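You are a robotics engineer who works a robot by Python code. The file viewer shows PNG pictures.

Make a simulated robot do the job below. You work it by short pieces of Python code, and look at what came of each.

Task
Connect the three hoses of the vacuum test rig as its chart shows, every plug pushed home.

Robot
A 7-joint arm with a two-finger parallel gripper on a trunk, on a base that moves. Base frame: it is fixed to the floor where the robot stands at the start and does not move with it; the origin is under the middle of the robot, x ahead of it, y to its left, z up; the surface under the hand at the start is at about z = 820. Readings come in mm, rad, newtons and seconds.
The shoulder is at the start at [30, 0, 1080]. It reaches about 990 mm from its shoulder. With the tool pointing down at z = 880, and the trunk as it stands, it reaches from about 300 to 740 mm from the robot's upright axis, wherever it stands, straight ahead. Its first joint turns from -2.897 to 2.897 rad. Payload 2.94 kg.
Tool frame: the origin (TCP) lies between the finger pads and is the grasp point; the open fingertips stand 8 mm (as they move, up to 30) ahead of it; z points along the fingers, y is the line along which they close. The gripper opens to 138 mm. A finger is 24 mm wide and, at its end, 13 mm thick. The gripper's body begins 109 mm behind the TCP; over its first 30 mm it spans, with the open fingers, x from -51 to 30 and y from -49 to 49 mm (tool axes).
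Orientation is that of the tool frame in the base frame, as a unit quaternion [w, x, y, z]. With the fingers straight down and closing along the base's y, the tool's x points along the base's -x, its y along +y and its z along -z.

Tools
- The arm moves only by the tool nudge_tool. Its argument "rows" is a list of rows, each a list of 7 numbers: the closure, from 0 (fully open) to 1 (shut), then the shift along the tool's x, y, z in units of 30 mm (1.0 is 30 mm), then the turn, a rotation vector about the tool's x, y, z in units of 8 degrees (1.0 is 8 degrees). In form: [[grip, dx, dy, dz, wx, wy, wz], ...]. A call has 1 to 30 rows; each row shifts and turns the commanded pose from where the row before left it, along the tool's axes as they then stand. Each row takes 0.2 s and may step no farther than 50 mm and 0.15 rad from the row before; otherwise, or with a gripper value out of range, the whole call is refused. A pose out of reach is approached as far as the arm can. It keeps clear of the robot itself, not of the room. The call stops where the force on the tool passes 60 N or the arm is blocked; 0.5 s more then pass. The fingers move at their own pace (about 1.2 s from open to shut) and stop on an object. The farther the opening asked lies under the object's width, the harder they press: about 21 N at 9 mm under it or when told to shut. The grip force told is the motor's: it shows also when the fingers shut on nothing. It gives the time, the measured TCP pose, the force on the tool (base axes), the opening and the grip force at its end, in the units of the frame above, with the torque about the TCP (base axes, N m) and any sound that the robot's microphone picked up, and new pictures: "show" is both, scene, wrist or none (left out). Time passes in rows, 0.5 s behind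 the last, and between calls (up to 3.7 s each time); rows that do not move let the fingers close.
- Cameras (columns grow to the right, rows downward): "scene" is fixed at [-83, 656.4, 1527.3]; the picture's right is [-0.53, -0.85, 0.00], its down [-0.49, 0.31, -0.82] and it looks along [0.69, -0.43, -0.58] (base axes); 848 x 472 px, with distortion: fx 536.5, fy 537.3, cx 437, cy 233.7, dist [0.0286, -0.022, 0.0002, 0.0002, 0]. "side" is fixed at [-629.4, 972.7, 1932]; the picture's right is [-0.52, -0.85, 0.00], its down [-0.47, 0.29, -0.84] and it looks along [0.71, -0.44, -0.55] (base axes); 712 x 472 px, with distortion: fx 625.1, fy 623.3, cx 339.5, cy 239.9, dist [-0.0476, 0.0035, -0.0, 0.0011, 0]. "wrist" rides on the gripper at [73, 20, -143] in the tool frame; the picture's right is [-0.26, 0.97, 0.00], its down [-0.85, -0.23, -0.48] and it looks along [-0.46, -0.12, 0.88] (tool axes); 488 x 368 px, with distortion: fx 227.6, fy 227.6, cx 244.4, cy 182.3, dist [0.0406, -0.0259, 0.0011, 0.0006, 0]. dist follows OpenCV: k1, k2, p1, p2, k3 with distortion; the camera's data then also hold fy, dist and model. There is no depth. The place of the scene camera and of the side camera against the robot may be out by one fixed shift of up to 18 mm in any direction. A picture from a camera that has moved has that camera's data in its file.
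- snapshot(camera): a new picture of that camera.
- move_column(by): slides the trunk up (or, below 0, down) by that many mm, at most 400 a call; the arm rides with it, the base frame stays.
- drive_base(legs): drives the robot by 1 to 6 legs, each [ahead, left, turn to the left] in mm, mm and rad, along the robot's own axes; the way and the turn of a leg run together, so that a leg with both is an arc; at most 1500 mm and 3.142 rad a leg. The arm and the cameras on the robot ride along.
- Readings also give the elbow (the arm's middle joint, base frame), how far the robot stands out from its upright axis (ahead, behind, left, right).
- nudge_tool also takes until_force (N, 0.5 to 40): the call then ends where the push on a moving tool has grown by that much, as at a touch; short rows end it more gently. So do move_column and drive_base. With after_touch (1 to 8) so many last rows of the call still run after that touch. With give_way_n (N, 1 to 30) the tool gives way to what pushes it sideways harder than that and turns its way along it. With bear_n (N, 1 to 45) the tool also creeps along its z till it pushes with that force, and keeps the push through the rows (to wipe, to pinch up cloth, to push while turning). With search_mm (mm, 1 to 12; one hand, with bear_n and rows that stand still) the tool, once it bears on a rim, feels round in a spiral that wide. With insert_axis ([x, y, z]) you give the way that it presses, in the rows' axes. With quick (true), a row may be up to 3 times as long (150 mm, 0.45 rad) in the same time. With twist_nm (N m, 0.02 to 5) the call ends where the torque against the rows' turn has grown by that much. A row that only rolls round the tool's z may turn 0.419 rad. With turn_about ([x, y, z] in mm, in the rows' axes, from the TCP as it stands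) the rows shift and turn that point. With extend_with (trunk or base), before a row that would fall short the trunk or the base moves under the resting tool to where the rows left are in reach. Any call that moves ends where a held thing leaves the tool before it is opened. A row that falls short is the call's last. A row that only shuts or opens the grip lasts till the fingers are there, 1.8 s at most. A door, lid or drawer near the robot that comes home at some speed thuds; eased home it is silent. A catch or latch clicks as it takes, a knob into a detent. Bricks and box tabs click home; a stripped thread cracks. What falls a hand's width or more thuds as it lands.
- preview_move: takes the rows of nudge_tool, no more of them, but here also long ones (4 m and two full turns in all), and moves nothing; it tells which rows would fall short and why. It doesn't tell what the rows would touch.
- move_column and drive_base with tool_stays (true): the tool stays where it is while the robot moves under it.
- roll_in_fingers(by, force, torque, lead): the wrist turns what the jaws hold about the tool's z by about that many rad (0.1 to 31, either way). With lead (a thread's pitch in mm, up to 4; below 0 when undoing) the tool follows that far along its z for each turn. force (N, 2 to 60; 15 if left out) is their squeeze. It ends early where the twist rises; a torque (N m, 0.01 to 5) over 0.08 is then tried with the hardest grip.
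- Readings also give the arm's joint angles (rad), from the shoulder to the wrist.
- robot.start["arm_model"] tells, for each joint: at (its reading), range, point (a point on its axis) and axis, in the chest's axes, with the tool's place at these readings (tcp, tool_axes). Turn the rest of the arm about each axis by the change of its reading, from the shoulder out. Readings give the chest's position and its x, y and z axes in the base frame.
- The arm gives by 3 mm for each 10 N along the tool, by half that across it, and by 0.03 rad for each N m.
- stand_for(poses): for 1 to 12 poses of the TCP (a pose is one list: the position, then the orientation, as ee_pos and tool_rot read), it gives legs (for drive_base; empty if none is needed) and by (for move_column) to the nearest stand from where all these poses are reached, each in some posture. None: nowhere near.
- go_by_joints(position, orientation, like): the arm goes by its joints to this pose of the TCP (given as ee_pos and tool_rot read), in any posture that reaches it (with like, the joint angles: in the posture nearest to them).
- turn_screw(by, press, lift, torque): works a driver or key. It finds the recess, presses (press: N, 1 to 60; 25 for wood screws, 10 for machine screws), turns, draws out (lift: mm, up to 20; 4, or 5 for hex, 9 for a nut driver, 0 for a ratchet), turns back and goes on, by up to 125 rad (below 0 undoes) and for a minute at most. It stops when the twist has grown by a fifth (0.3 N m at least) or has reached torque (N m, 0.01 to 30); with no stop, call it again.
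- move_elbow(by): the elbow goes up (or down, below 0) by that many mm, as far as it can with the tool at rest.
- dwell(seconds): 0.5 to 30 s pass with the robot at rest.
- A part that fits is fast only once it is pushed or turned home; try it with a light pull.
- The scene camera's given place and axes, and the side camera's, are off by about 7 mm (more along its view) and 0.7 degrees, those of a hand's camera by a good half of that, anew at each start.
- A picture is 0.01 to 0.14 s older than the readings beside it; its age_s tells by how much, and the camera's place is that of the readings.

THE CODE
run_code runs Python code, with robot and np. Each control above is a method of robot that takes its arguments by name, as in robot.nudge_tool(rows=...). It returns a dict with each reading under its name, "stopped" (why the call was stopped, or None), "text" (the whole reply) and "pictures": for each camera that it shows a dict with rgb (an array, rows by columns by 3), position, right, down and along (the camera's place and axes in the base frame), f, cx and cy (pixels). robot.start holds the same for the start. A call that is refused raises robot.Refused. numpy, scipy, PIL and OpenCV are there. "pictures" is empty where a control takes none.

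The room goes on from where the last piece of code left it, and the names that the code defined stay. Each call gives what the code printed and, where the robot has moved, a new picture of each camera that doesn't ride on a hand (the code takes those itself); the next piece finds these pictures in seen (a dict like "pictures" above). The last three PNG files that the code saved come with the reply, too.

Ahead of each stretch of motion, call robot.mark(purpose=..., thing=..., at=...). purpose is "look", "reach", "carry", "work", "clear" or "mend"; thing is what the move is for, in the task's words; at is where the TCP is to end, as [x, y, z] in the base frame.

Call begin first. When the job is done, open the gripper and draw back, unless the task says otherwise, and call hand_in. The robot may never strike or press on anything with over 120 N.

Request:
begin()

```text
The code runs in /workdir/runs/start0.
t: 0.0
ee_pos: [500.4, -35.6, 1203.0]
tool_rot: [0.001, 0.0, 1.0, 0.001]
ft_force: [-0.3, 0.6, -0.3]
moment: [0.03, -0.04, -0.03]
gripper_width: 138.1
grasp_force: 0.1
joint angles: [-0.195, 0.271, -0.36, 1.257, 0.094, 1.632, -0.148]
elbow: [160.3, 11.9, 1416.7]
trunk travel left (down, up): [-300.0, 154.0]
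robot x, y, heading: [-0.6, 2.7, -0.001]
stands out: [552.0, 283.0, 283.0, 283.0]
chest position: [-0.2, 0.3, 1079.1]
chest axes: [[1.0, 0.0, 0.0], [0.0, 1.0, 0.0], [0.0, 0.0, 1.0]]
at 0 s; pictures: scene, side
```

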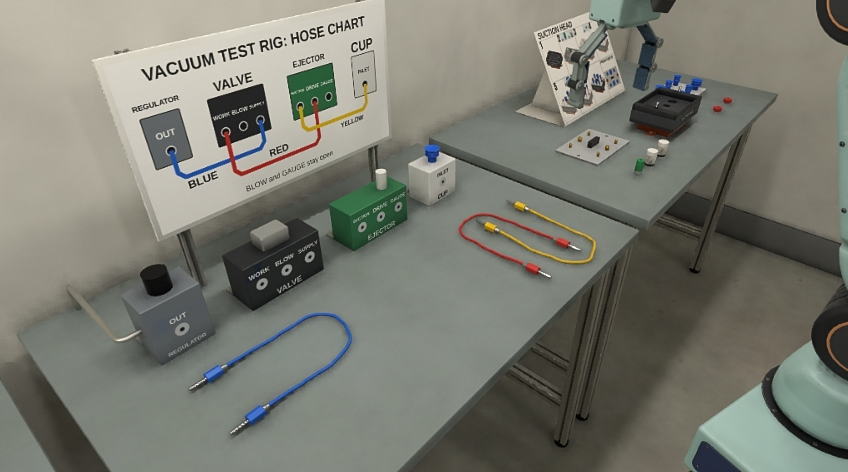

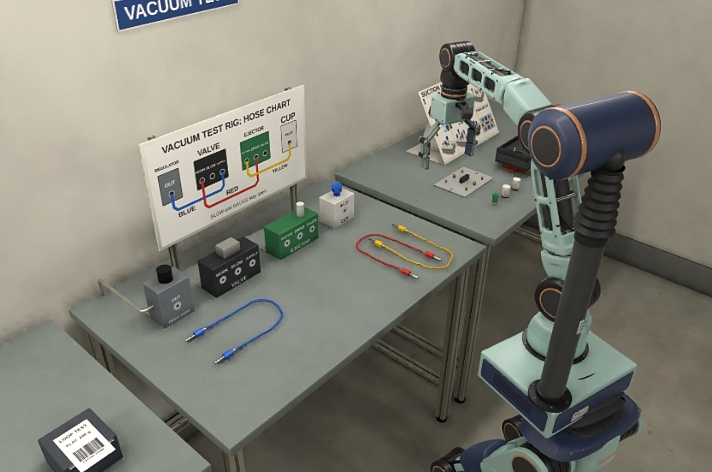

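```python
import cv2, json
from PIL import Image
print(robot.start.keys())
for k,v in robot.start.items():
    if k!='pictures': print(k, v)
for k,v in robot.start['pictures'].items():
    print(k,{a:(b if a!='rgb' else b.shape) for a,b in v.items()})
def save(img,name,box=None,s=1):
    if box is not None:
        x0,y0,x1,y1=box; img=img[y0:y1,x0:x1]
    if s!=1: img=cv2.resize(img,None,fx=s,fy=s,interpolation=cv2.INTER_CUBIC)
    Image.fromarray(np.ascontiguousarray(img)).save(name)
sc=robot.start['pictures']['scene']
save(sc['rgb'],'a.png',(80,0,480,260),4)
save(sc['rgb'],'b.png',(400,130,640,310),6)
w=robot.snapshot(camera='wrist')
print(w['text'])
pw=w['pictures']['wrist']
print({a:(b if a!='rgb' else b.shape) for a,b in pw.items()})
save(pw['rgb'],'c.png',None,3)
```

```text
dict_keys(['stopped', 'text', 't', 'ee_pos', 'tool_rot', 'ft_force', 'moment', 'gripper_width', 'grasp_force', 'joint angles', 'elbow', 'trunk travel left (down, up)', 'robot x, y, heading', 'stands out', 'chest position', 'chest axes', 'pictures', 'arm_model'])
stopped None
text t: 0.0
ee_pos: [500.4, -35.6, 1203.0]
tool_rot: [0.001, 0.0, 1.0, 0.001]
ft_force: [-0.3, 0.6, -0.3]
moment: [0.03, -0.04, -0.03]
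gripper_width: 138.1
grasp_force: 0.1
joint angles: [-0.195, 0.271, -0.36, 1.257, 0.094, 1.632, -0.148]
elbow: [160.3, 11.9, 1416.7]
trunk travel left (down, up): [-300.0, 154.0]
robot x, y, heading: [-0.6, 2.7, -0.001]
stands out: [552.0, 283.0, 283.0, 283.0]
chest position: [-0.2, 0.3, 1079.1]
chest axes: [[1.0, 0.0, 0.0], [0.0, 1.0, 0.0], [0.0, 0.0, 1.0]]
t 0.0
ee_pos [500.4, -35.6, 1203.0]
tool_rot [0.001, 0.0, 1.0, 0.001]
ft_force [-0.3, 0.6, -0.3]
moment [0.03, -0.04, -0.03]
gripper_width 138.1
grasp_force 0.1
joint angles [-0.195, 0.271, -0.36, 1.257, 0.094, 1.632, -0.148]
elbow [160.3, 11.9, 1416.7]
trunk travel left (down, up) [-300.0, 154.0]
robot x, y, heading [-0.6, 2.7, -0.001]
stands out [552.0, 283.0, 283.0, 283.0]
chest position [-0.2, 0.3, 1079.1]
chest axes [[1.0, 0.0, 0.0], [0.0, 1.0, 0.0], [0.0, 0.0, 1.0]]
arm_model {'at': [-0.19513, 0.26965, -0.36041, 1.25576, 0.09407, 1.63223, -0.14765], 'range': [[-2.86234, 2.86234], [-1.46608, 2.05949], [-2.56563, 2.56563], [0.03491, 2.56563], [-2.86234, 2.86234], [-2.00713, 2.00713], [-3.00197, 3.00197]], 'point': [[30.0, 0.0, -140.0], [30.0, 0.0, 0.0], [58.2, 5.6, 104.1], [156.7, 12.8, 338.5], [265.7, -0.2, 379.3], [500.7, -35.1, 394.0], [500.7, -35.1, 324.0]], 'axis': [[0.0, 0.0, -1.0], [-0.1939, 0.981, 0.0], [0.2614, 0.0517, 0.9638], [0.1519, 0.9839, -0.094], [0.9873, -0.1466, 0.0615], [0.1469, 0.9892, -0.0002], [0.0001, -0.0002, -1.0]], 'slides': [False, False, False, False, False, False, False], 'tcp': [500.7, -35.1, 122.0], 'tool_axes': [[-1.0, -0.0003, -0.0001], [-0.0003, 1.0, -0.0002], [0.0001, -0.0002, -1.0]]}
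scene {'position': array([ -83. ,  656.4, 1527.3]), 'right': array([-0.5318, -0.8469,  0.    ]), 'down': array([-0.4873,  0.306 , -0.8179]), 'along': array([ 0.6926, -0.4349, -0.5754]), 'f': 536.5, 'cx': 437.0, 'cy': 233.7, 'fy': 537.3, 'dist': array([ 0.0286, -0.022 ,  0.0002,  0.0002,  0.    ]), 'model': 'radial', 'age_s': 0.024, 'rgb': (472, 848, 3)}
wrist {'position': array([ 428.2,  -15.2, 1345.2]), 'right': array([0.2625, 0.9649, 0.001 ]), 'down': array([ 0.8485, -0.2312,  0.4762]), 'along': array([ 0.4597, -0.1241, -0.8794]), 'f': 227.6, 'cx': 244.4, 'cy': 182.3, 'fy': 227.6, 'dist': array([ 0.0406, -0.0259,  0.0011,  0.0006,  0.    ]), 'model': 'radial', 'age_s': 0.049, 'rgb': (368, 488, 3)}
side {'position': array([-629.4,  972.7, 1932. ]), 'right': array([-0.5207, -0.8537,  0.    ]), 'down': array([-0.4683,  0.2856, -0.8361]), 'along': array([ 0.7138, -0.4354, -0.5485]), 'f': 625.1, 'cx': 339.5, 'cy': 239.9, 'fy': 623.3, 'dist': array([-0.0476,  0.0035, -0.    ,  0.0011,  0.    ]), 'model': 'radial', 'age_s': 0.028, 'rgb': (472, 712, 3)}
taken
{'position': array([ 428.2,  -15.2, 1345.2]), 'right': array([0.2625, 0.9649, 0.001 ]), 'down': array([ 0.8485, -0.2312,  0.4762]), 'along': array([ 0.4597, -0.1241, -0.8794]), 'f': 227.6, 'cx': 244.4, 'cy': 182.3, 'fy': 227.6, 'dist': array([ 0.0406, -0.0259,  0.0011,  0.0006,  0.    ]), 'model': 'radial', 'age_s': 0.049, 'rgb': (368, 488, 3)}
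at 0 s; pictures: a.png, b.png, c.png
```

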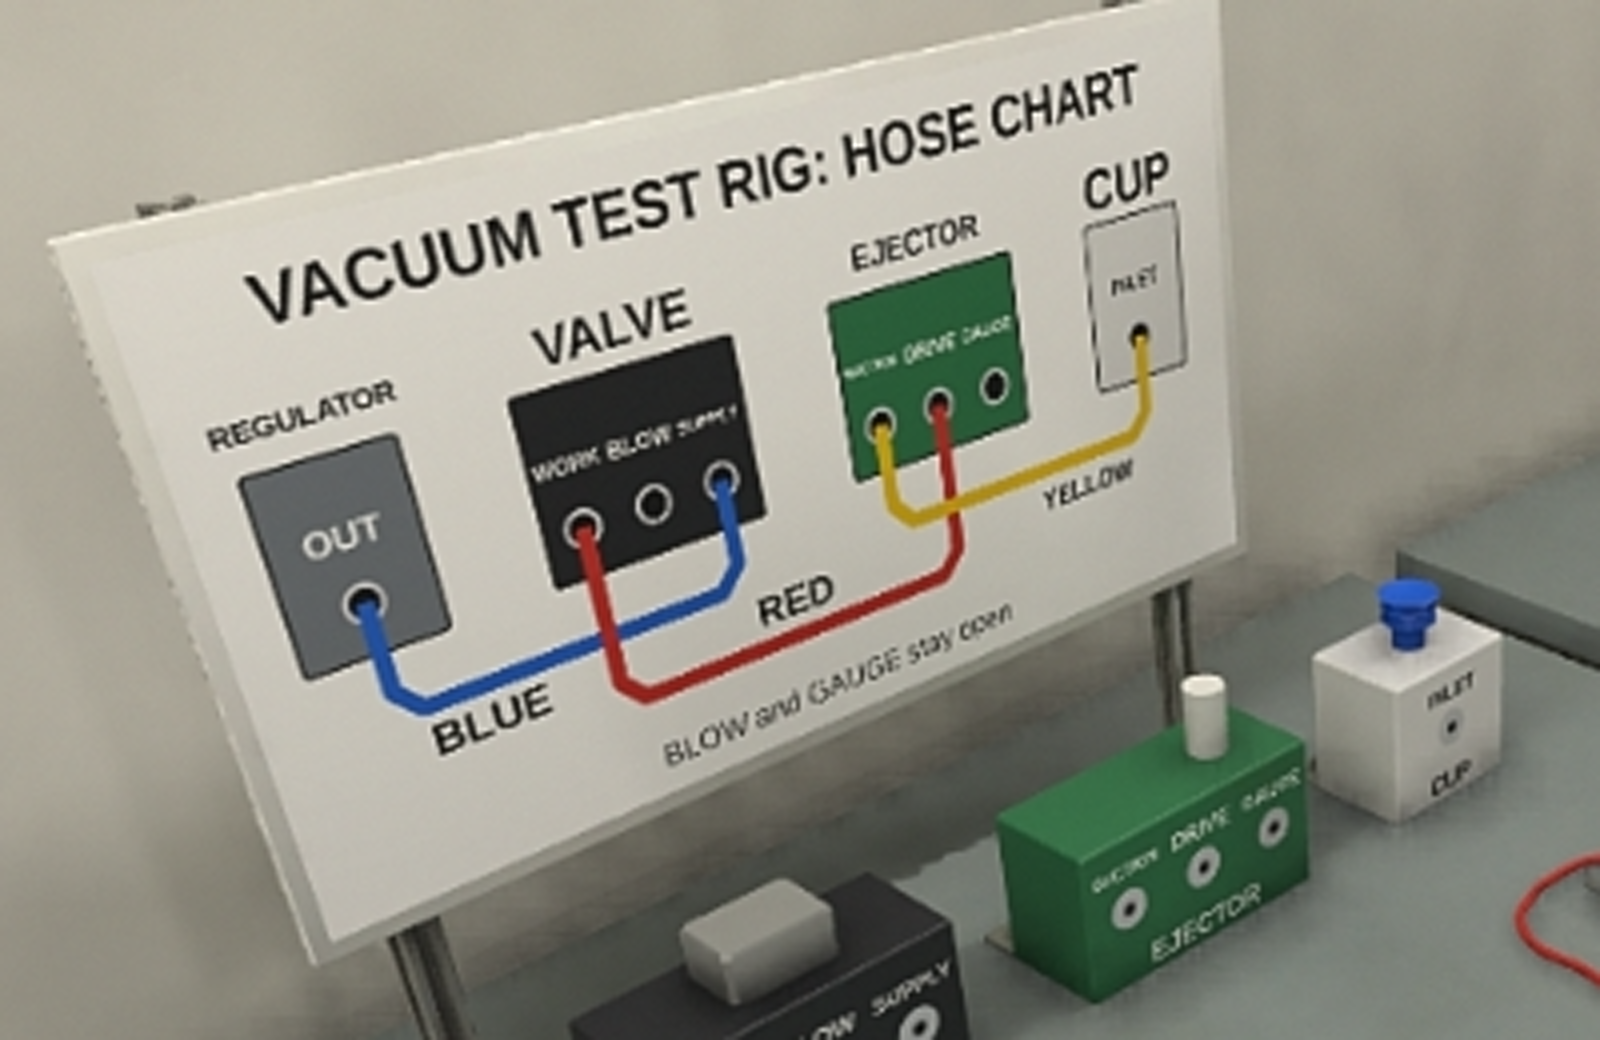

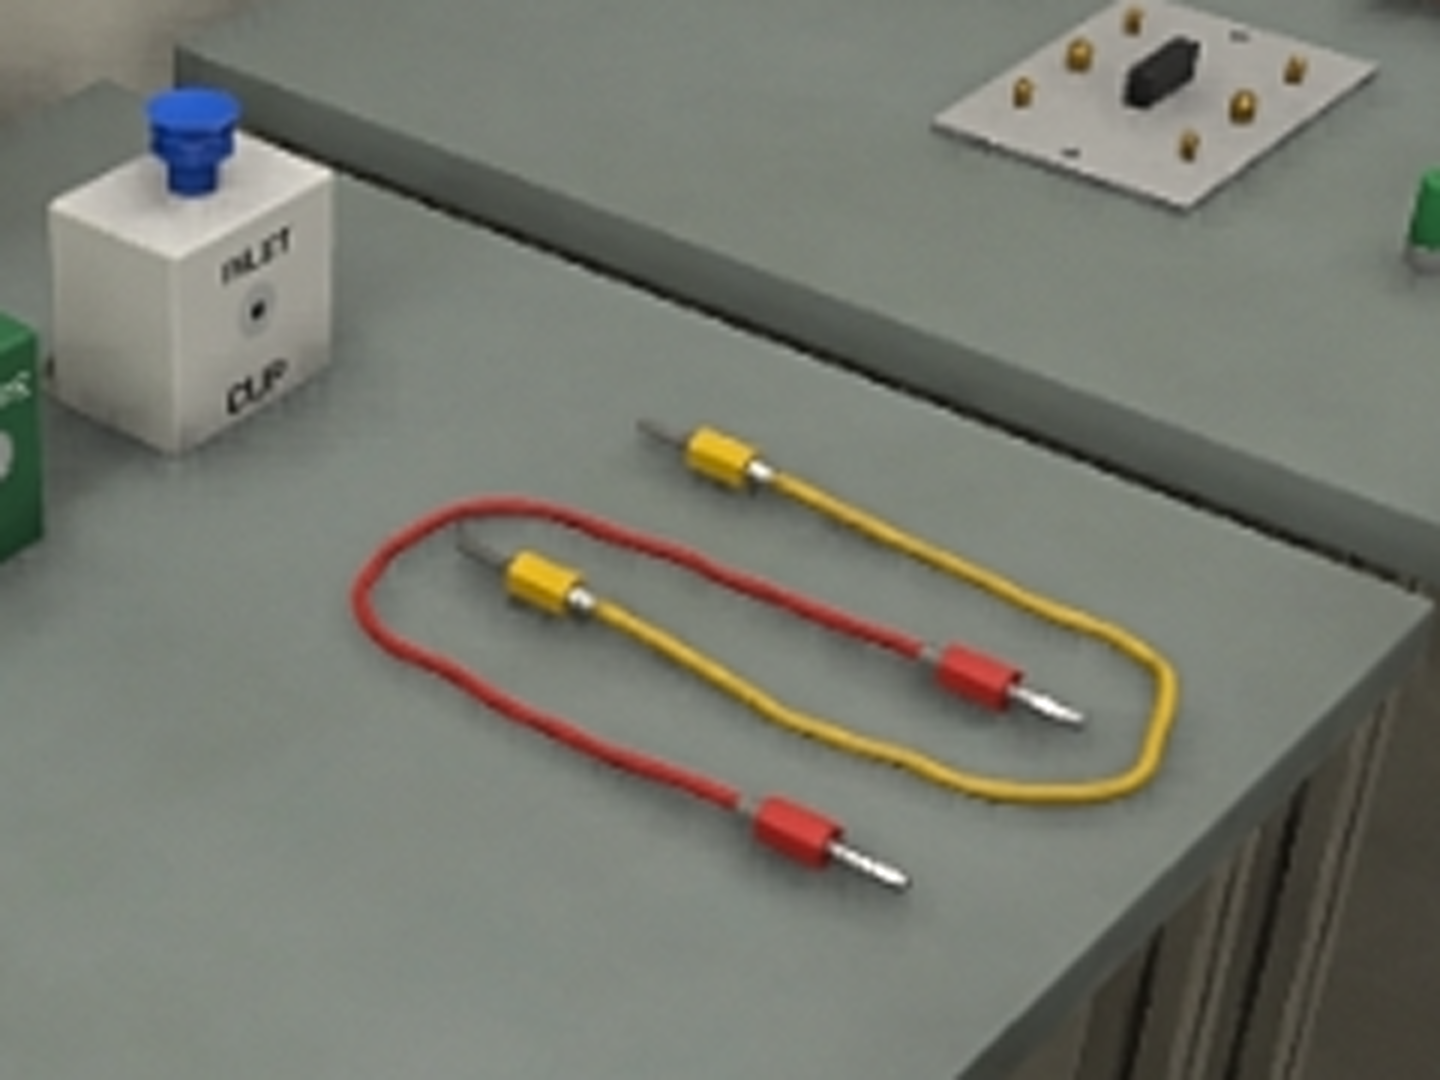

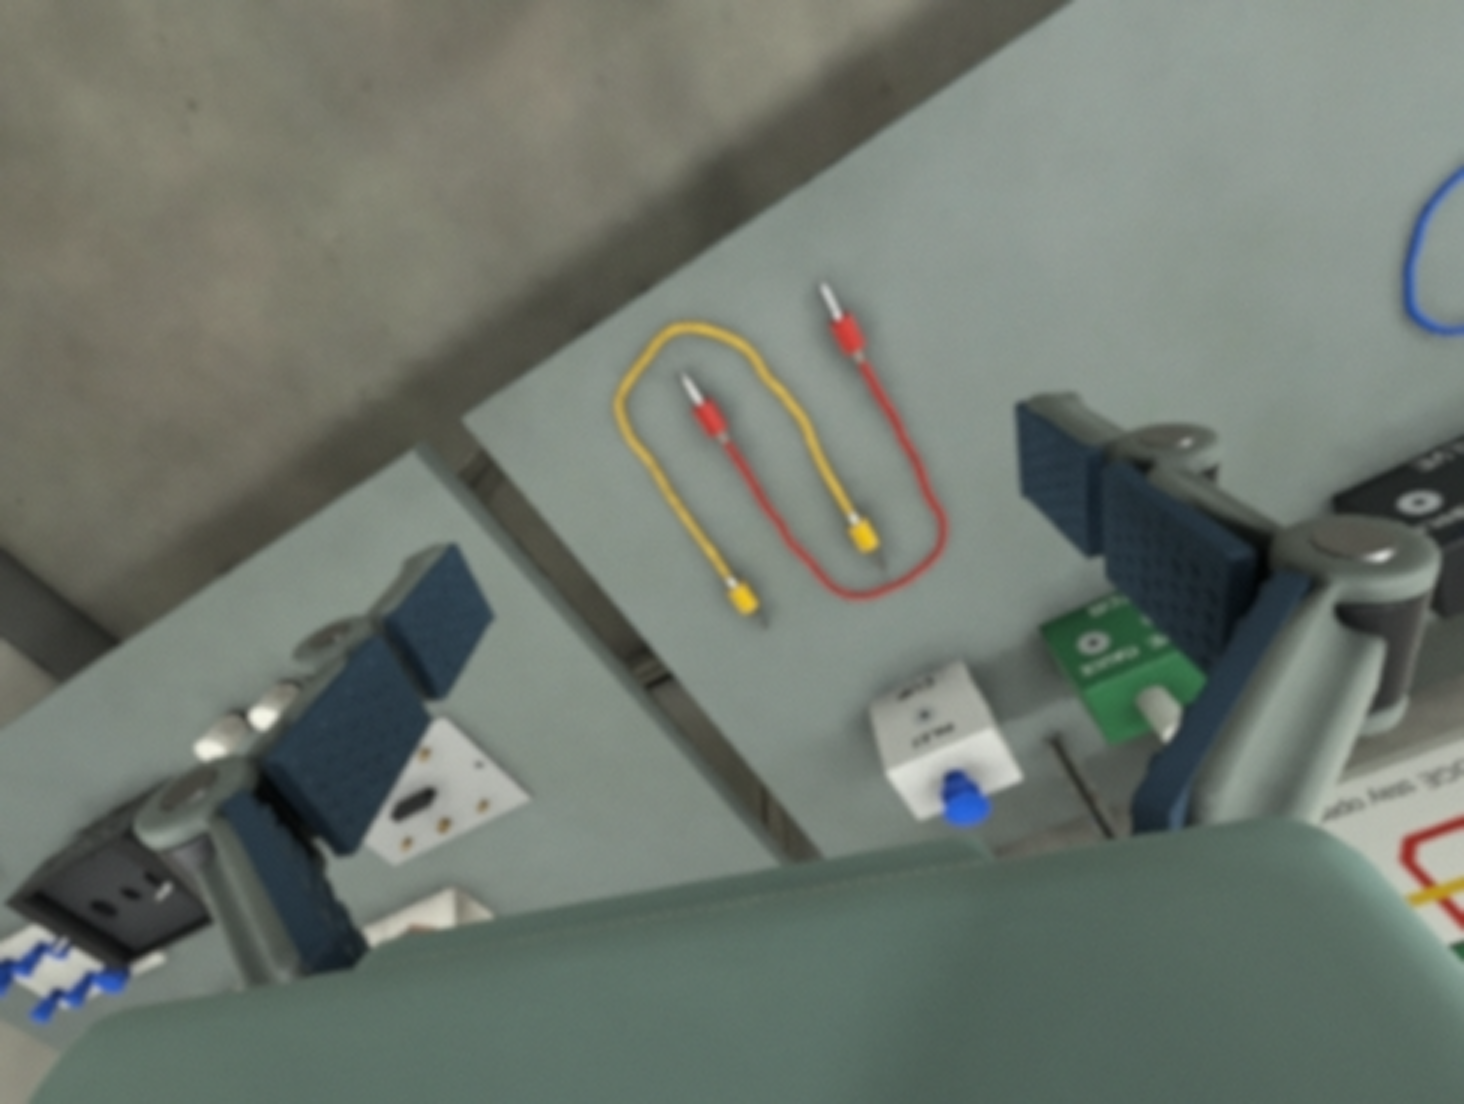

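```python
sd=robot.start['pictures']['side']
save(sc['rgb'],'a.png',(110,200,350,380),6)
save(sc['rgb'],'b.png',(310,130,480,270),8)
save(sc['rgb'],'c.png',(170,300,370,450),7)
```

```text
at 0 s; pictures: a.png, b.png, c.png
```

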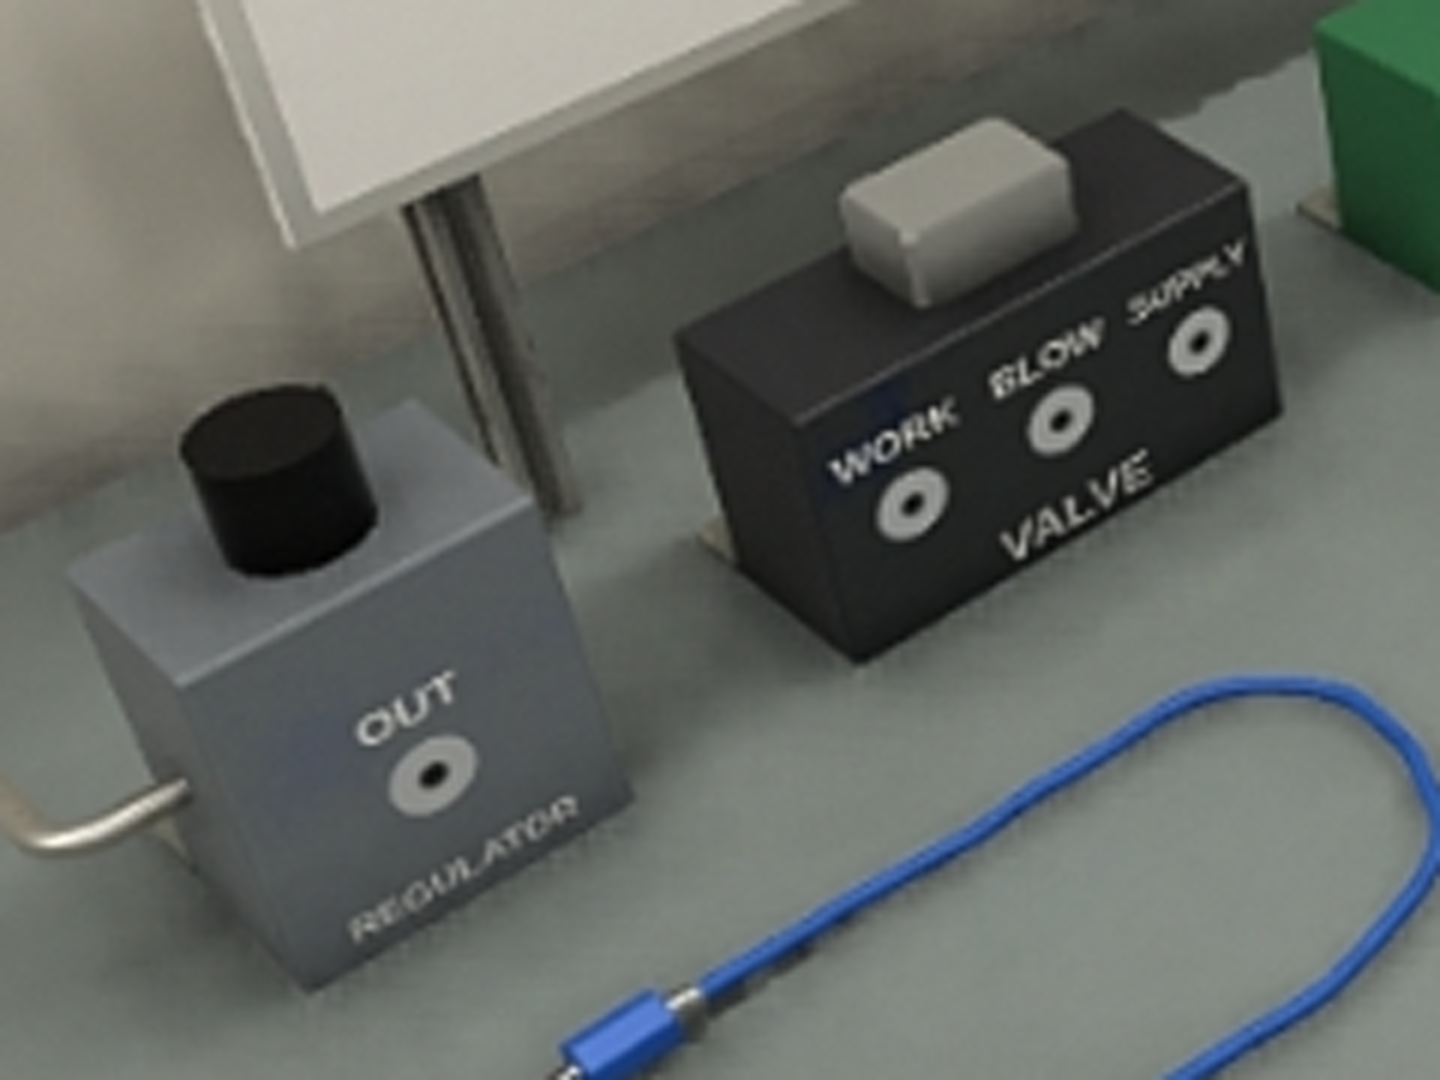

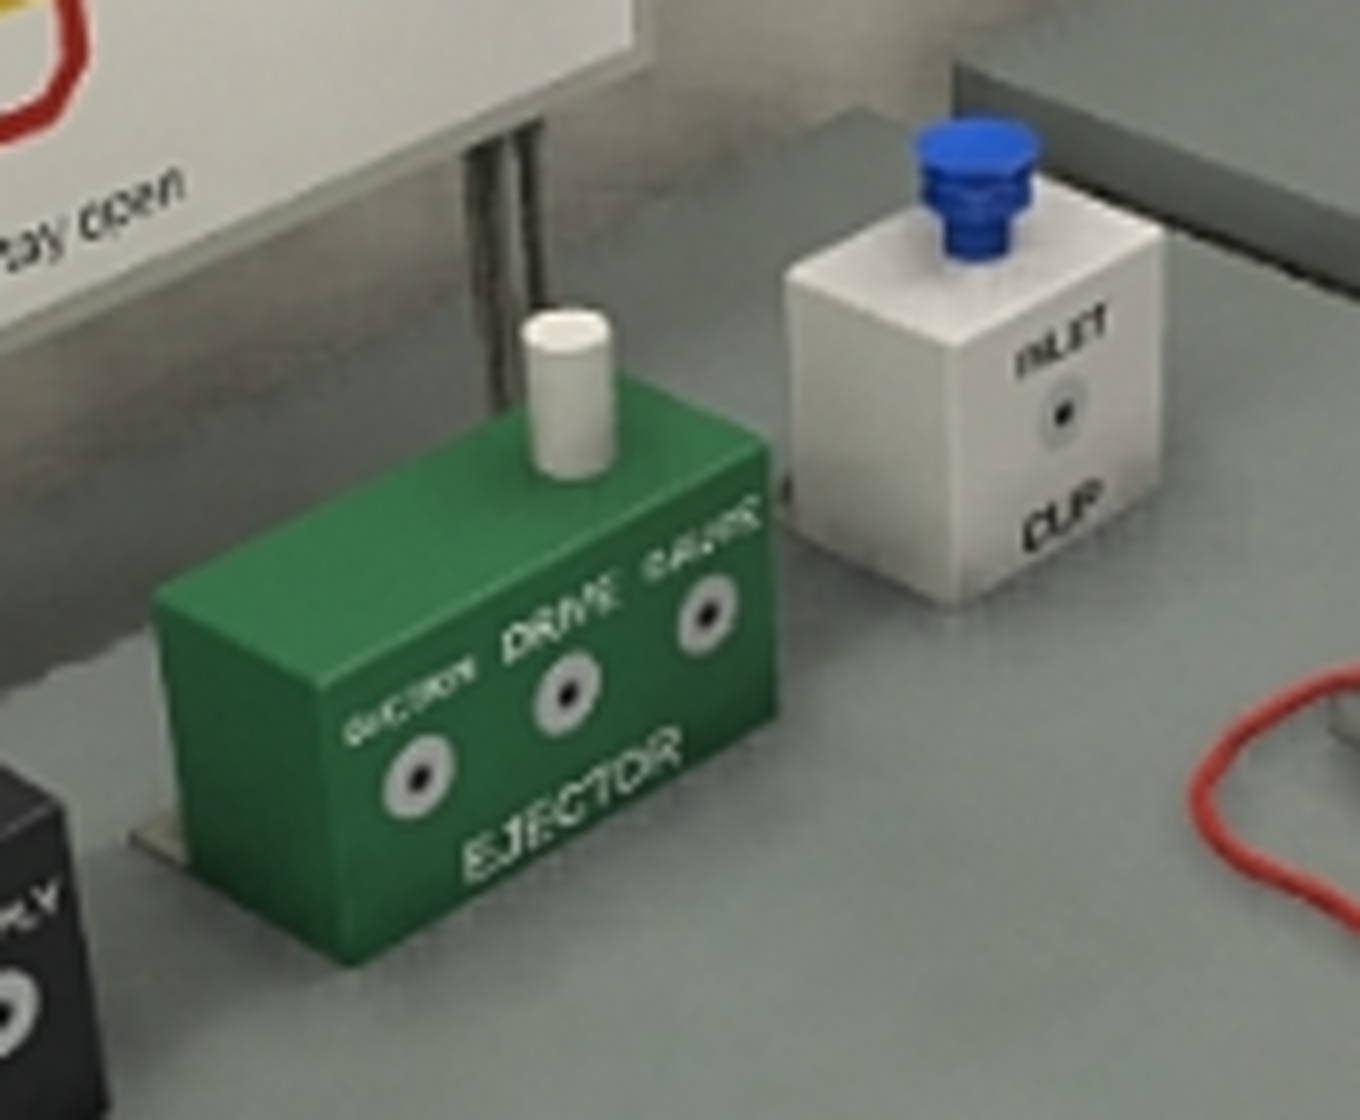

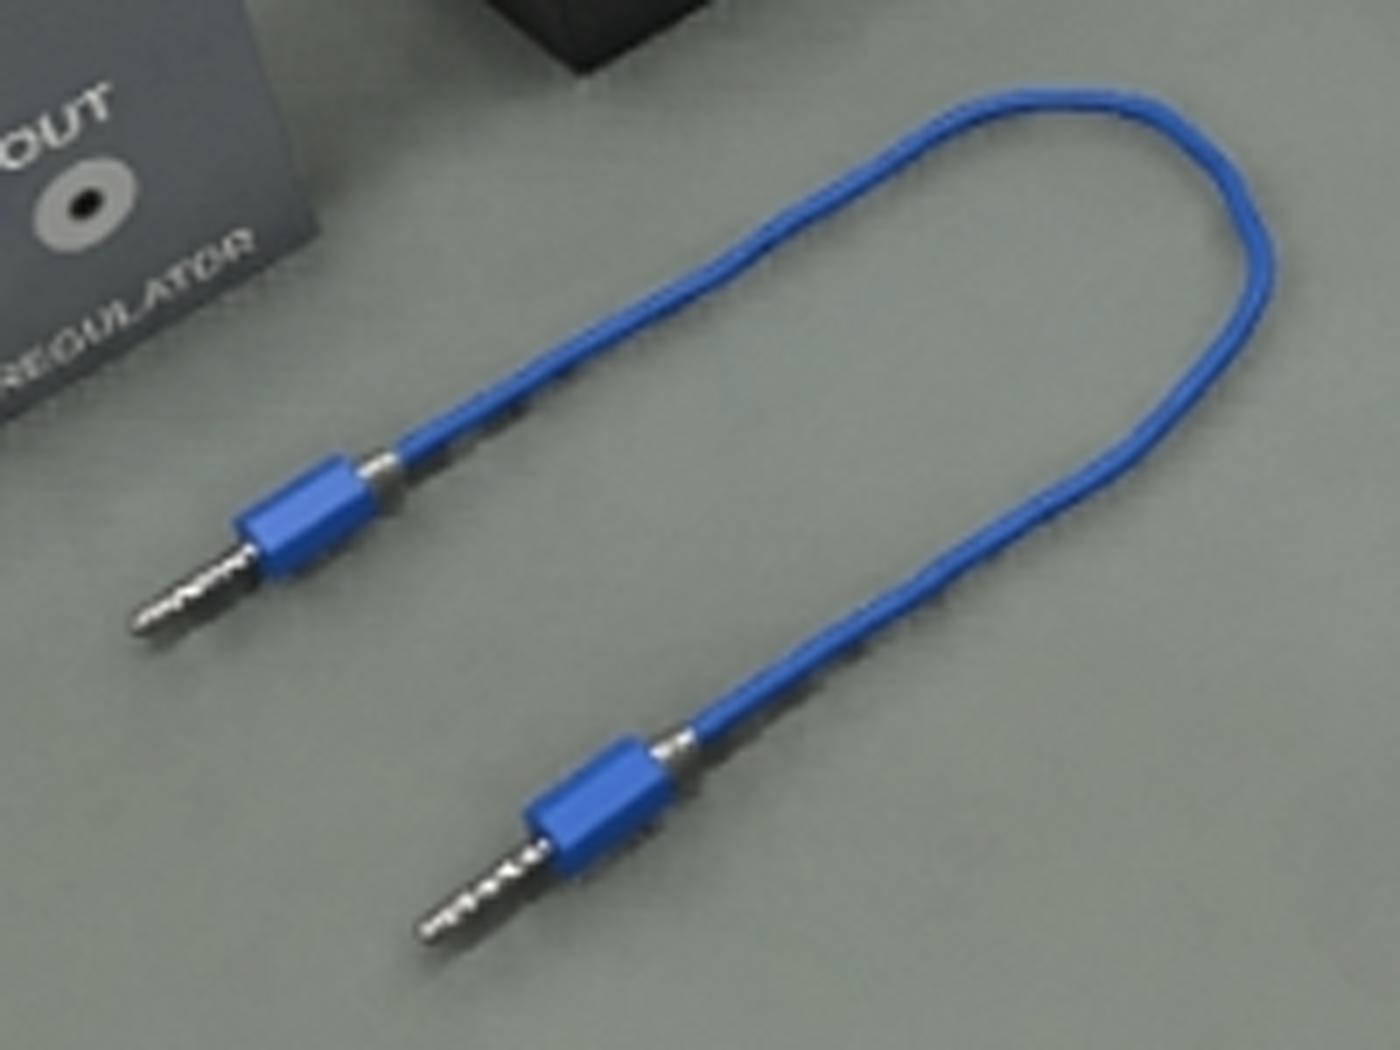

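```python
save(sd['rgb'],'a.png',(130,220,300,380),8)
save(sd['rgb'],'b.png',(255,170,475,300),7)
save(pw['rgb'],'c.png',(190,80,420,290),6)
```

```text
at 0 s; pictures: a.png, b.png, c.png
```

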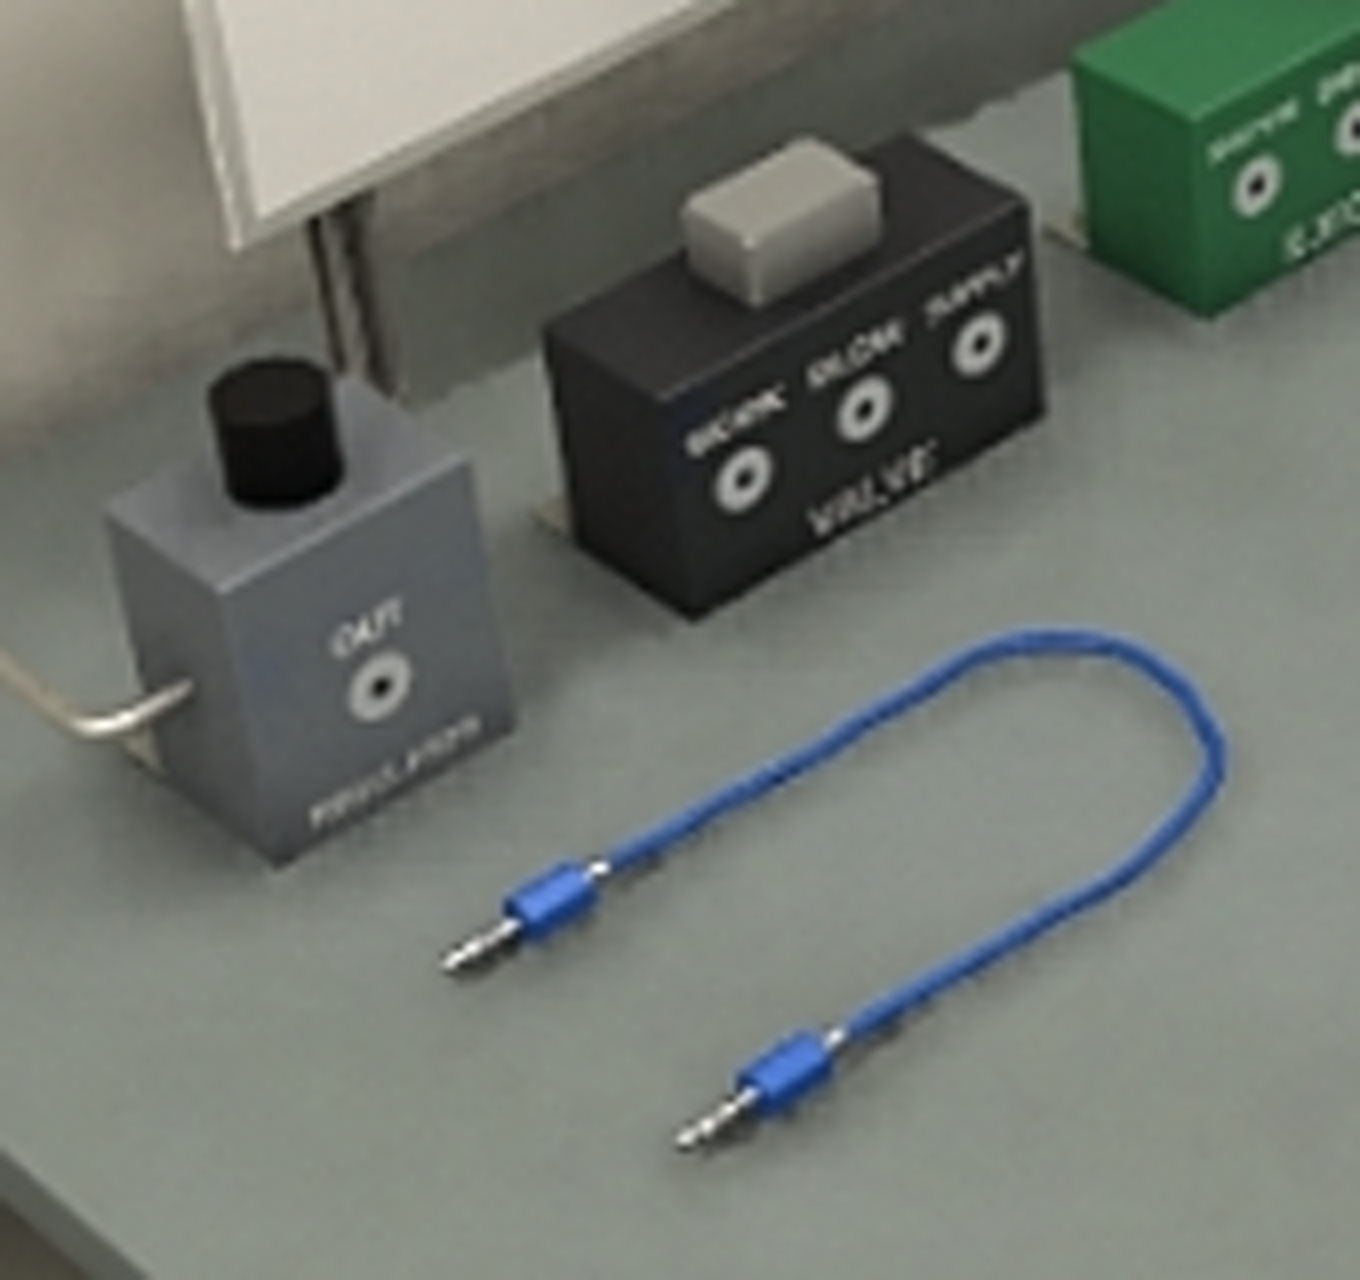

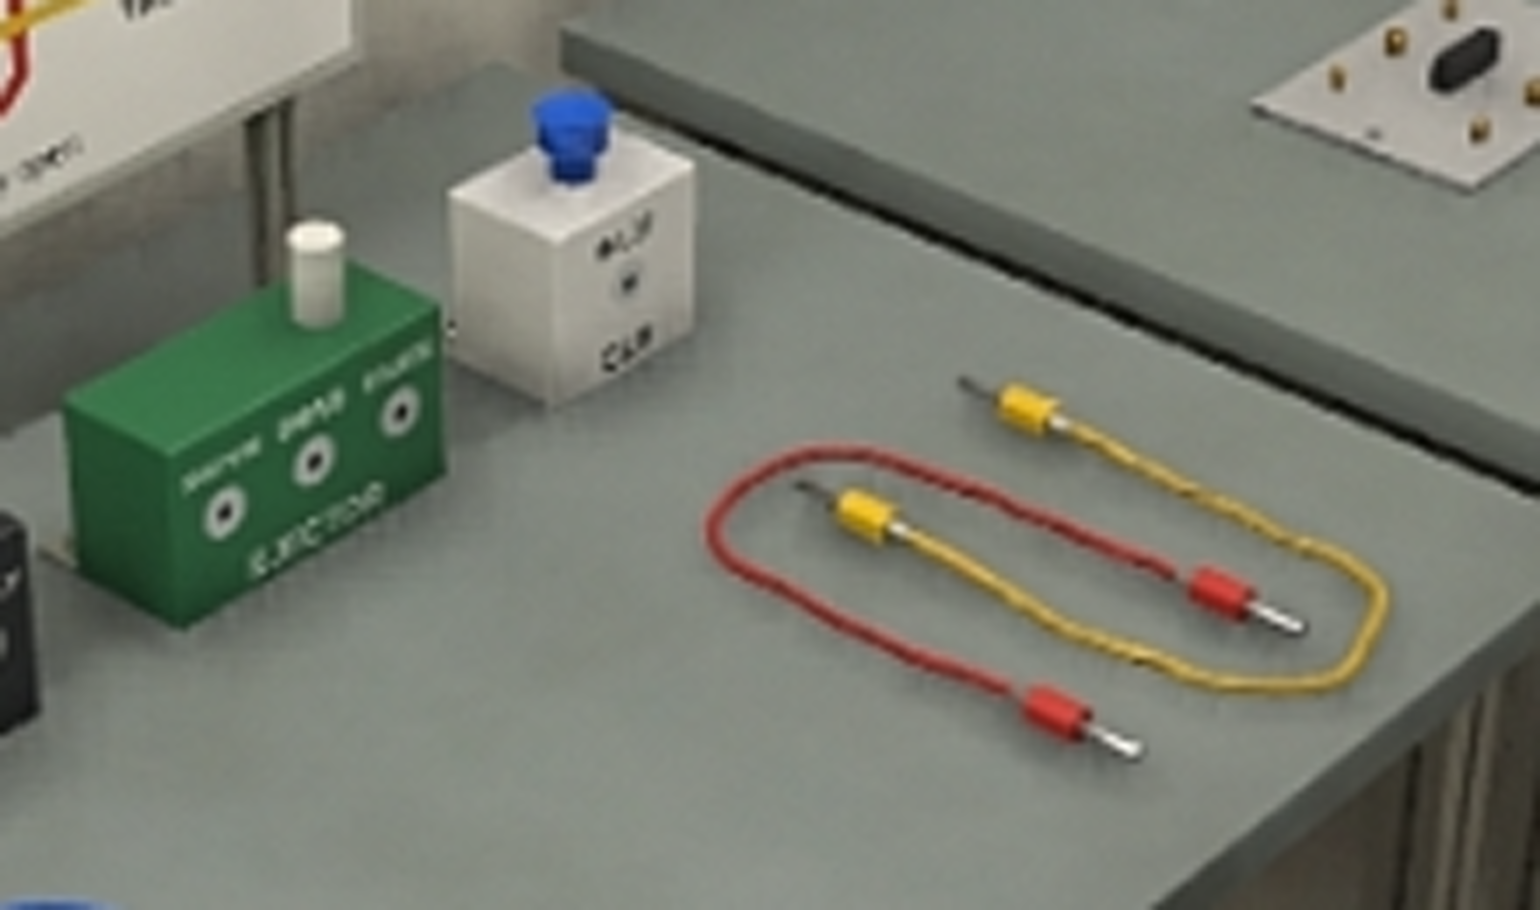

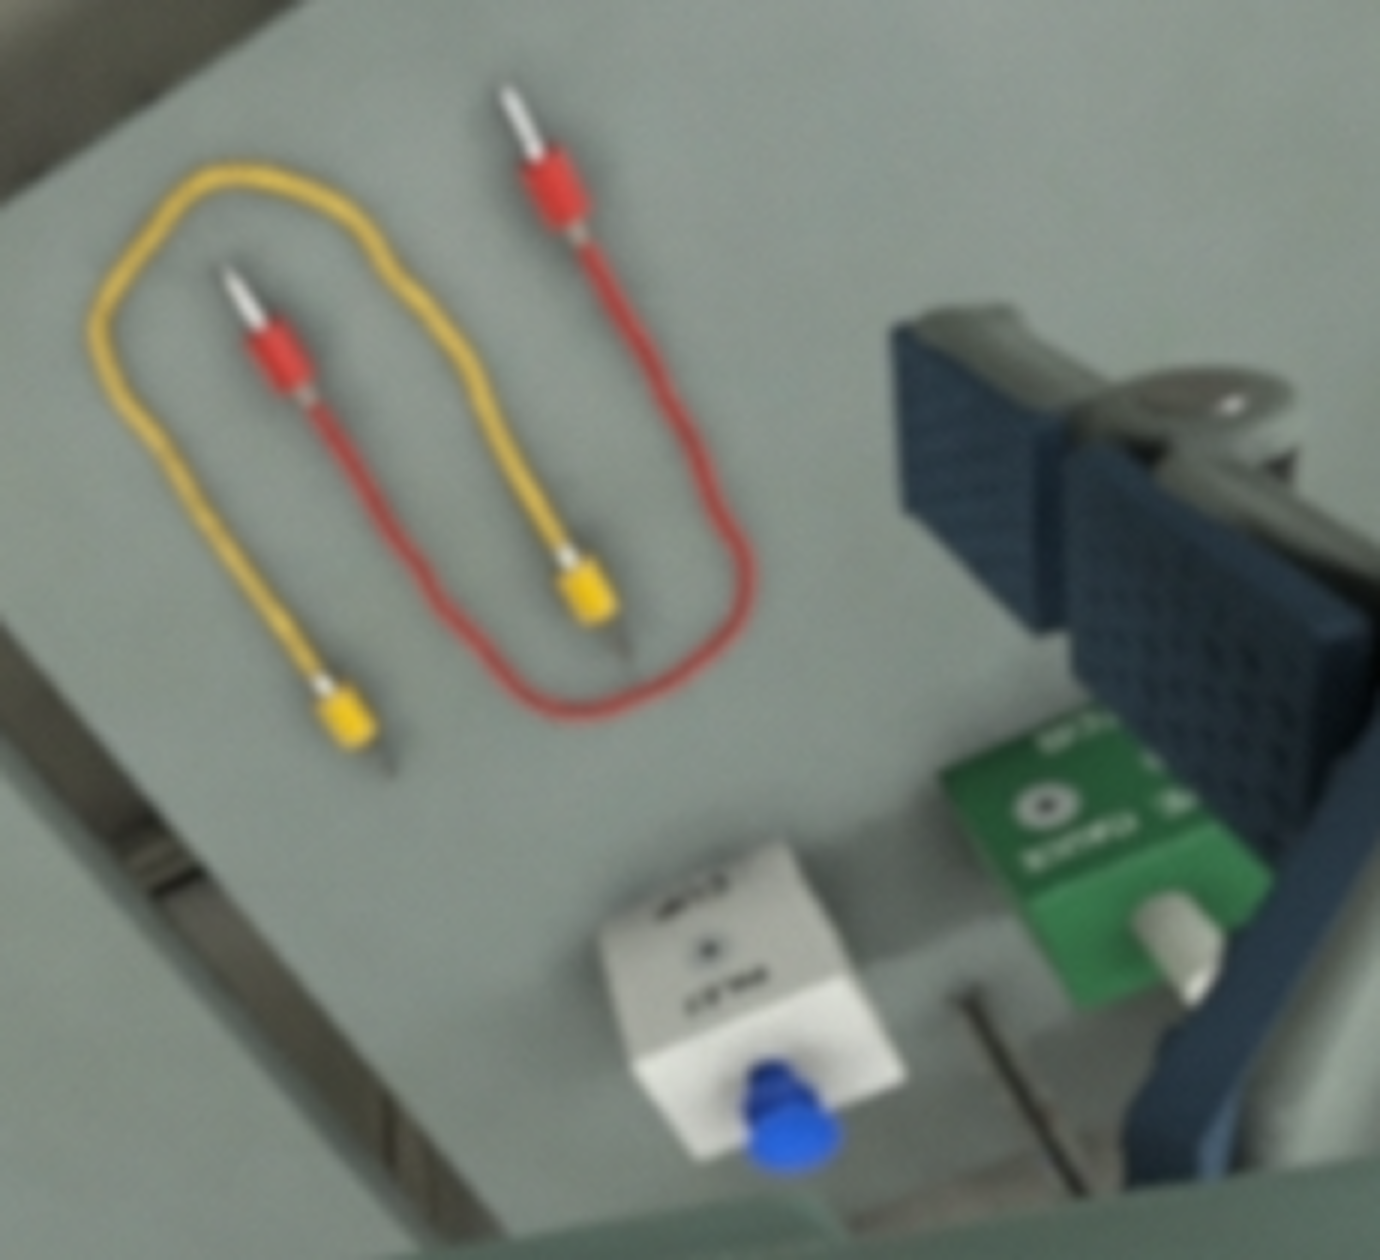

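```python
from scipy.spatial.transform import Rotation as Rot
from scipy.optimize import least_squares
np.set_printoptions(precision=2,suppress=True,linewidth=160)
def camR(c):
    R=np.array([c['right'],c['down'],c['along']],float)
    U,_,Vt=np.linalg.svd(R); return U@Vt
def KD(c): return np.array([[c['f'],0,c['cx']],[0,c.get('fy',c['f']),c['cy']],[0,0,1.]]),np.array(c['dist'],float)
def proj(c,P):
    P=np.atleast_2d(np.array(P,float)); X=(P-c['position'])@camR(c).T
    x=X[:,0]/X[:,2]; y=X[:,1]/X[:,2]; k1,k2,p1,p2,k3=c['dist']; r2=x*x+y*y
    d=1+k1*r2+k2*r2**2+k3*r2**3
    xd=x*d+2*p1*x*y+p2*(r2+2*x*x); yd=y*d+p1*(r2+2*y*y)+2*p2*x*y
    return np.stack([c['f']*xd+c['cx'],c['fy']*yd+c['cy']],1)
def ray(c,uv):
    K,D=KD(c); n=cv2.undistortPoints(np.array(uv,float).reshape(-1,1,2),K,D).reshape(-1,2)
    d=np.c_[n,np.ones(len(n))]@camR(c); return d/np.linalg.norm(d,axis=1,keepdims=True)
def onz(c,uv,z):
    d=ray(c,uv); return c['position']+d*((z-c['position'][2])/d[:,2])[:,None]
def tri(obs):
    A=np.zeros((3,3)); b=np.zeros(3)
    for c,uv in obs:
        d=ray(c,uv)[0]; M=np.eye(3)-np.outer(d,d); A+=M; b+=M@c['position']
    return np.linalg.solve(A,b)
def un(box,s,d): return {k:np.array([box[0]+(v[0]+.5)/s-.5,box[1]+(v[1]+.5)/s-.5]) for k,v in d.items()}
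Osc={};Osd={};Ow0={}
Osc.update(un((110,200),6,dict(OUT=(433,774),WORK=(913,504),BLOW=(1061,420),SUPPLY=(1199,342),RbFL=(310,993),RbFR=(635,800),RtFL=(183,686),RtFR=(528,500),RtBL=(68,574),VbFL=(858,665),VbFR=(1283,412),VtFL=(798,422),VtFR=(1248,183),VtBL=(675,337),VtBR=(1123,108))))
Osc.update(un((310,130),8,dict(SUCTION=(420,777),DRIVE=(568,694),GAUGE=(708,614),INLET=(1063,413),EbFL=(350,968),EbFR=(778,712),EtFL=(320,686),EtFR=(768,442),EtBL=(153,597),CbFL=(953,608),CbFR=(1162,490),CtFL=(952,345),CtFR=(1163,230),CtBL=(787,272))))
Osc.update(un((400,130),6,dict(y2=(722,457),y2t=(640,425),y1=(543,582),y1t=(458,543),r2=(978,677),r2t=(1085,720),r1=(797,831),r1t=(910,883),corner=(1432,603))))
Osc.update(un((170,300),7,dict(b1=(305,516),b1t=(130,630),b2=(600,806),b2t=(417,938))))
Osd.update(un((130,220),8,dict(OUT=(380,686),WORK=(744,480),BLOW=(864,409),SUPPLY=(980,344),RbFL=(278,868),RbFR=(518,732),RtFL=(222,590),RtFR=(470,458),RtBL=(106,508),VbFL=(694,622),VbFR=(1047,412),VtFL=(663,400),VtFR=(1030,200),VtBL=(543,328),VtBR=(908,132),b1=(552,900),b1t=(442,967),b2=(785,1072),b2t=(675,1145))))
Osd.update(un((255,170),7,dict(SUCTION=(224,512),DRIVE=(314,461),GAUGE=(401,412),INLET=(629,283),EbFL=(182,630),EbFR=(446,472),EtFL=(168,452),EtFR=(440,305),EtBL=(64,405),CbFL=(553,405),CbFR=(695,330),CtFL=(553,238),CtFR=(694,163),CtBL=(449,195),y2=(1027,408),y2t=(960,381),y1=(866,515),y1t=(797,485),r2=(1221,594),r2t=(1307,628),r1=(1057,713),r1t=(1142,752))))
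Ow0.update(un((190,80),6,dict(INLET=(709,948),GAUGE=(1045,805),CbFL=(783,843),CbFR=(600,935),CtFL=(842,977),CtFR=(638,1070),CtBL=(906,1078),EbFR=(940,775),EtFR=(1025,903),r1=(556,190),r1t=(505,88),r2=(280,358),r2t=(225,268),y1=(588,593),y1t=(630,662),y2=(347,719),y2t=(395,775))))
Ow0.update(un((0,0),3,dict(corner=(463,417))))
for k in Ow0:
    P=tri([(sc,Osc[k]),(pw,Ow0[k])]); print(k,P,proj(sc,P)[0]-Osc[k],proj(pw,P)[0]-Ow0[k])
for k in Osc:
    if 'bF' in k or k in('b1','b2','b1t','b2t'): print(k,onz(sc,Osc[k],820)[0],onz(sd,Osd[k],820)[0])
```

```text
INLET [877.14  37.82 879.83] [0.02 0.02] [0.02 0.02]
GAUGE [836.97 182.94 877.78] [0.02 0.03] [0.02 0.03]
CbFL [866.76  84.73 832.16] [-0.28 -0.33] [-0.23 -0.32]
CbFR [895.04  -8.08 833.09] [-1.06 -1.24] [-0.82 -1.27]
CtFL [866.77  83.18 921.06] [0.05 0.08] [0.05 0.08]
CtFR [891.08  -6.02 924.91] [-0.31 -0.44] [-0.28 -0.49]
CtBL [928.84 103.33 922.94] [0.05 0.08] [0.05 0.08]
EbFR [847.   157.2  831.06] [-0.34 -0.41] [-0.3  -0.39]
EtFR [846.71 156.13 920.5 ] [0.09 0.12] [0.09 0.13]
r1 [543.39  35.97 837.81] [-1.55 -0.74] [-1.14 -1.13]
r1t [503.12  23.95 838.64] [-2.57 -1.05] [-1.9  -1.84]
r2 [576.69 -77.29 838.19] [-1.6  -0.62] [-1.21 -1.07]
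r2t [536.63 -88.14 840.2 ] [-2.49 -0.79] [-1.91 -1.61]
y1 [708.01  19.35 839.2 ] [-0.83 -0.64] [-0.63 -0.72]
y1t [746.05  31.07 839.3 ] [-0.59 -0.51] [-0.46 -0.55]
y2 [740.6  -93.46 840.2 ] [-1.02 -0.7 ] [-0.74 -0.85]
y2t [774.96 -79.79 841.35] [-0.68 -0.53] [-0.5  -0.61]
corner [ 528.36 -262.91  829.54] [-1.89 -0.13] [-1.67 -0.92]
RbFL [689.94 721.99 820.  ] [693.48 715.88 820.  ]
RbFR [717.9  626.61 820.  ] [719.45 621.37 820.  ]
VbFL [740.59 552.86 820.  ] [745.14 545.71 820.  ]
VbFR [788.61 390.33 820.  ] [795.17 383.19 820.  ]
EbFL [811.64 311.24 820.  ] [817.64 303.81 820.  ]
EbFR [859.8  149.46 820.  ] [868.57 140.18 820.  ]
CbFL [881.69  74.94 820.  ] [893.15  67.25 820.  ]
CbFR [906.78 -19.45 820.  ] [916.43 -28.   820.  ]
b1 [625.   652.43 820.  ] [630.66 642.6  820.  ]
b1t [612.29 694.43 820.  ] [618.2  685.34 820.  ]
b2 [506.98 617.23 820.  ] [514.45 608.41 820.  ]
b2t [495.05 659.82 820.  ] [501.79 650.9  820.  ]
at 0 s; pictures: none, as the robot has not moved
```

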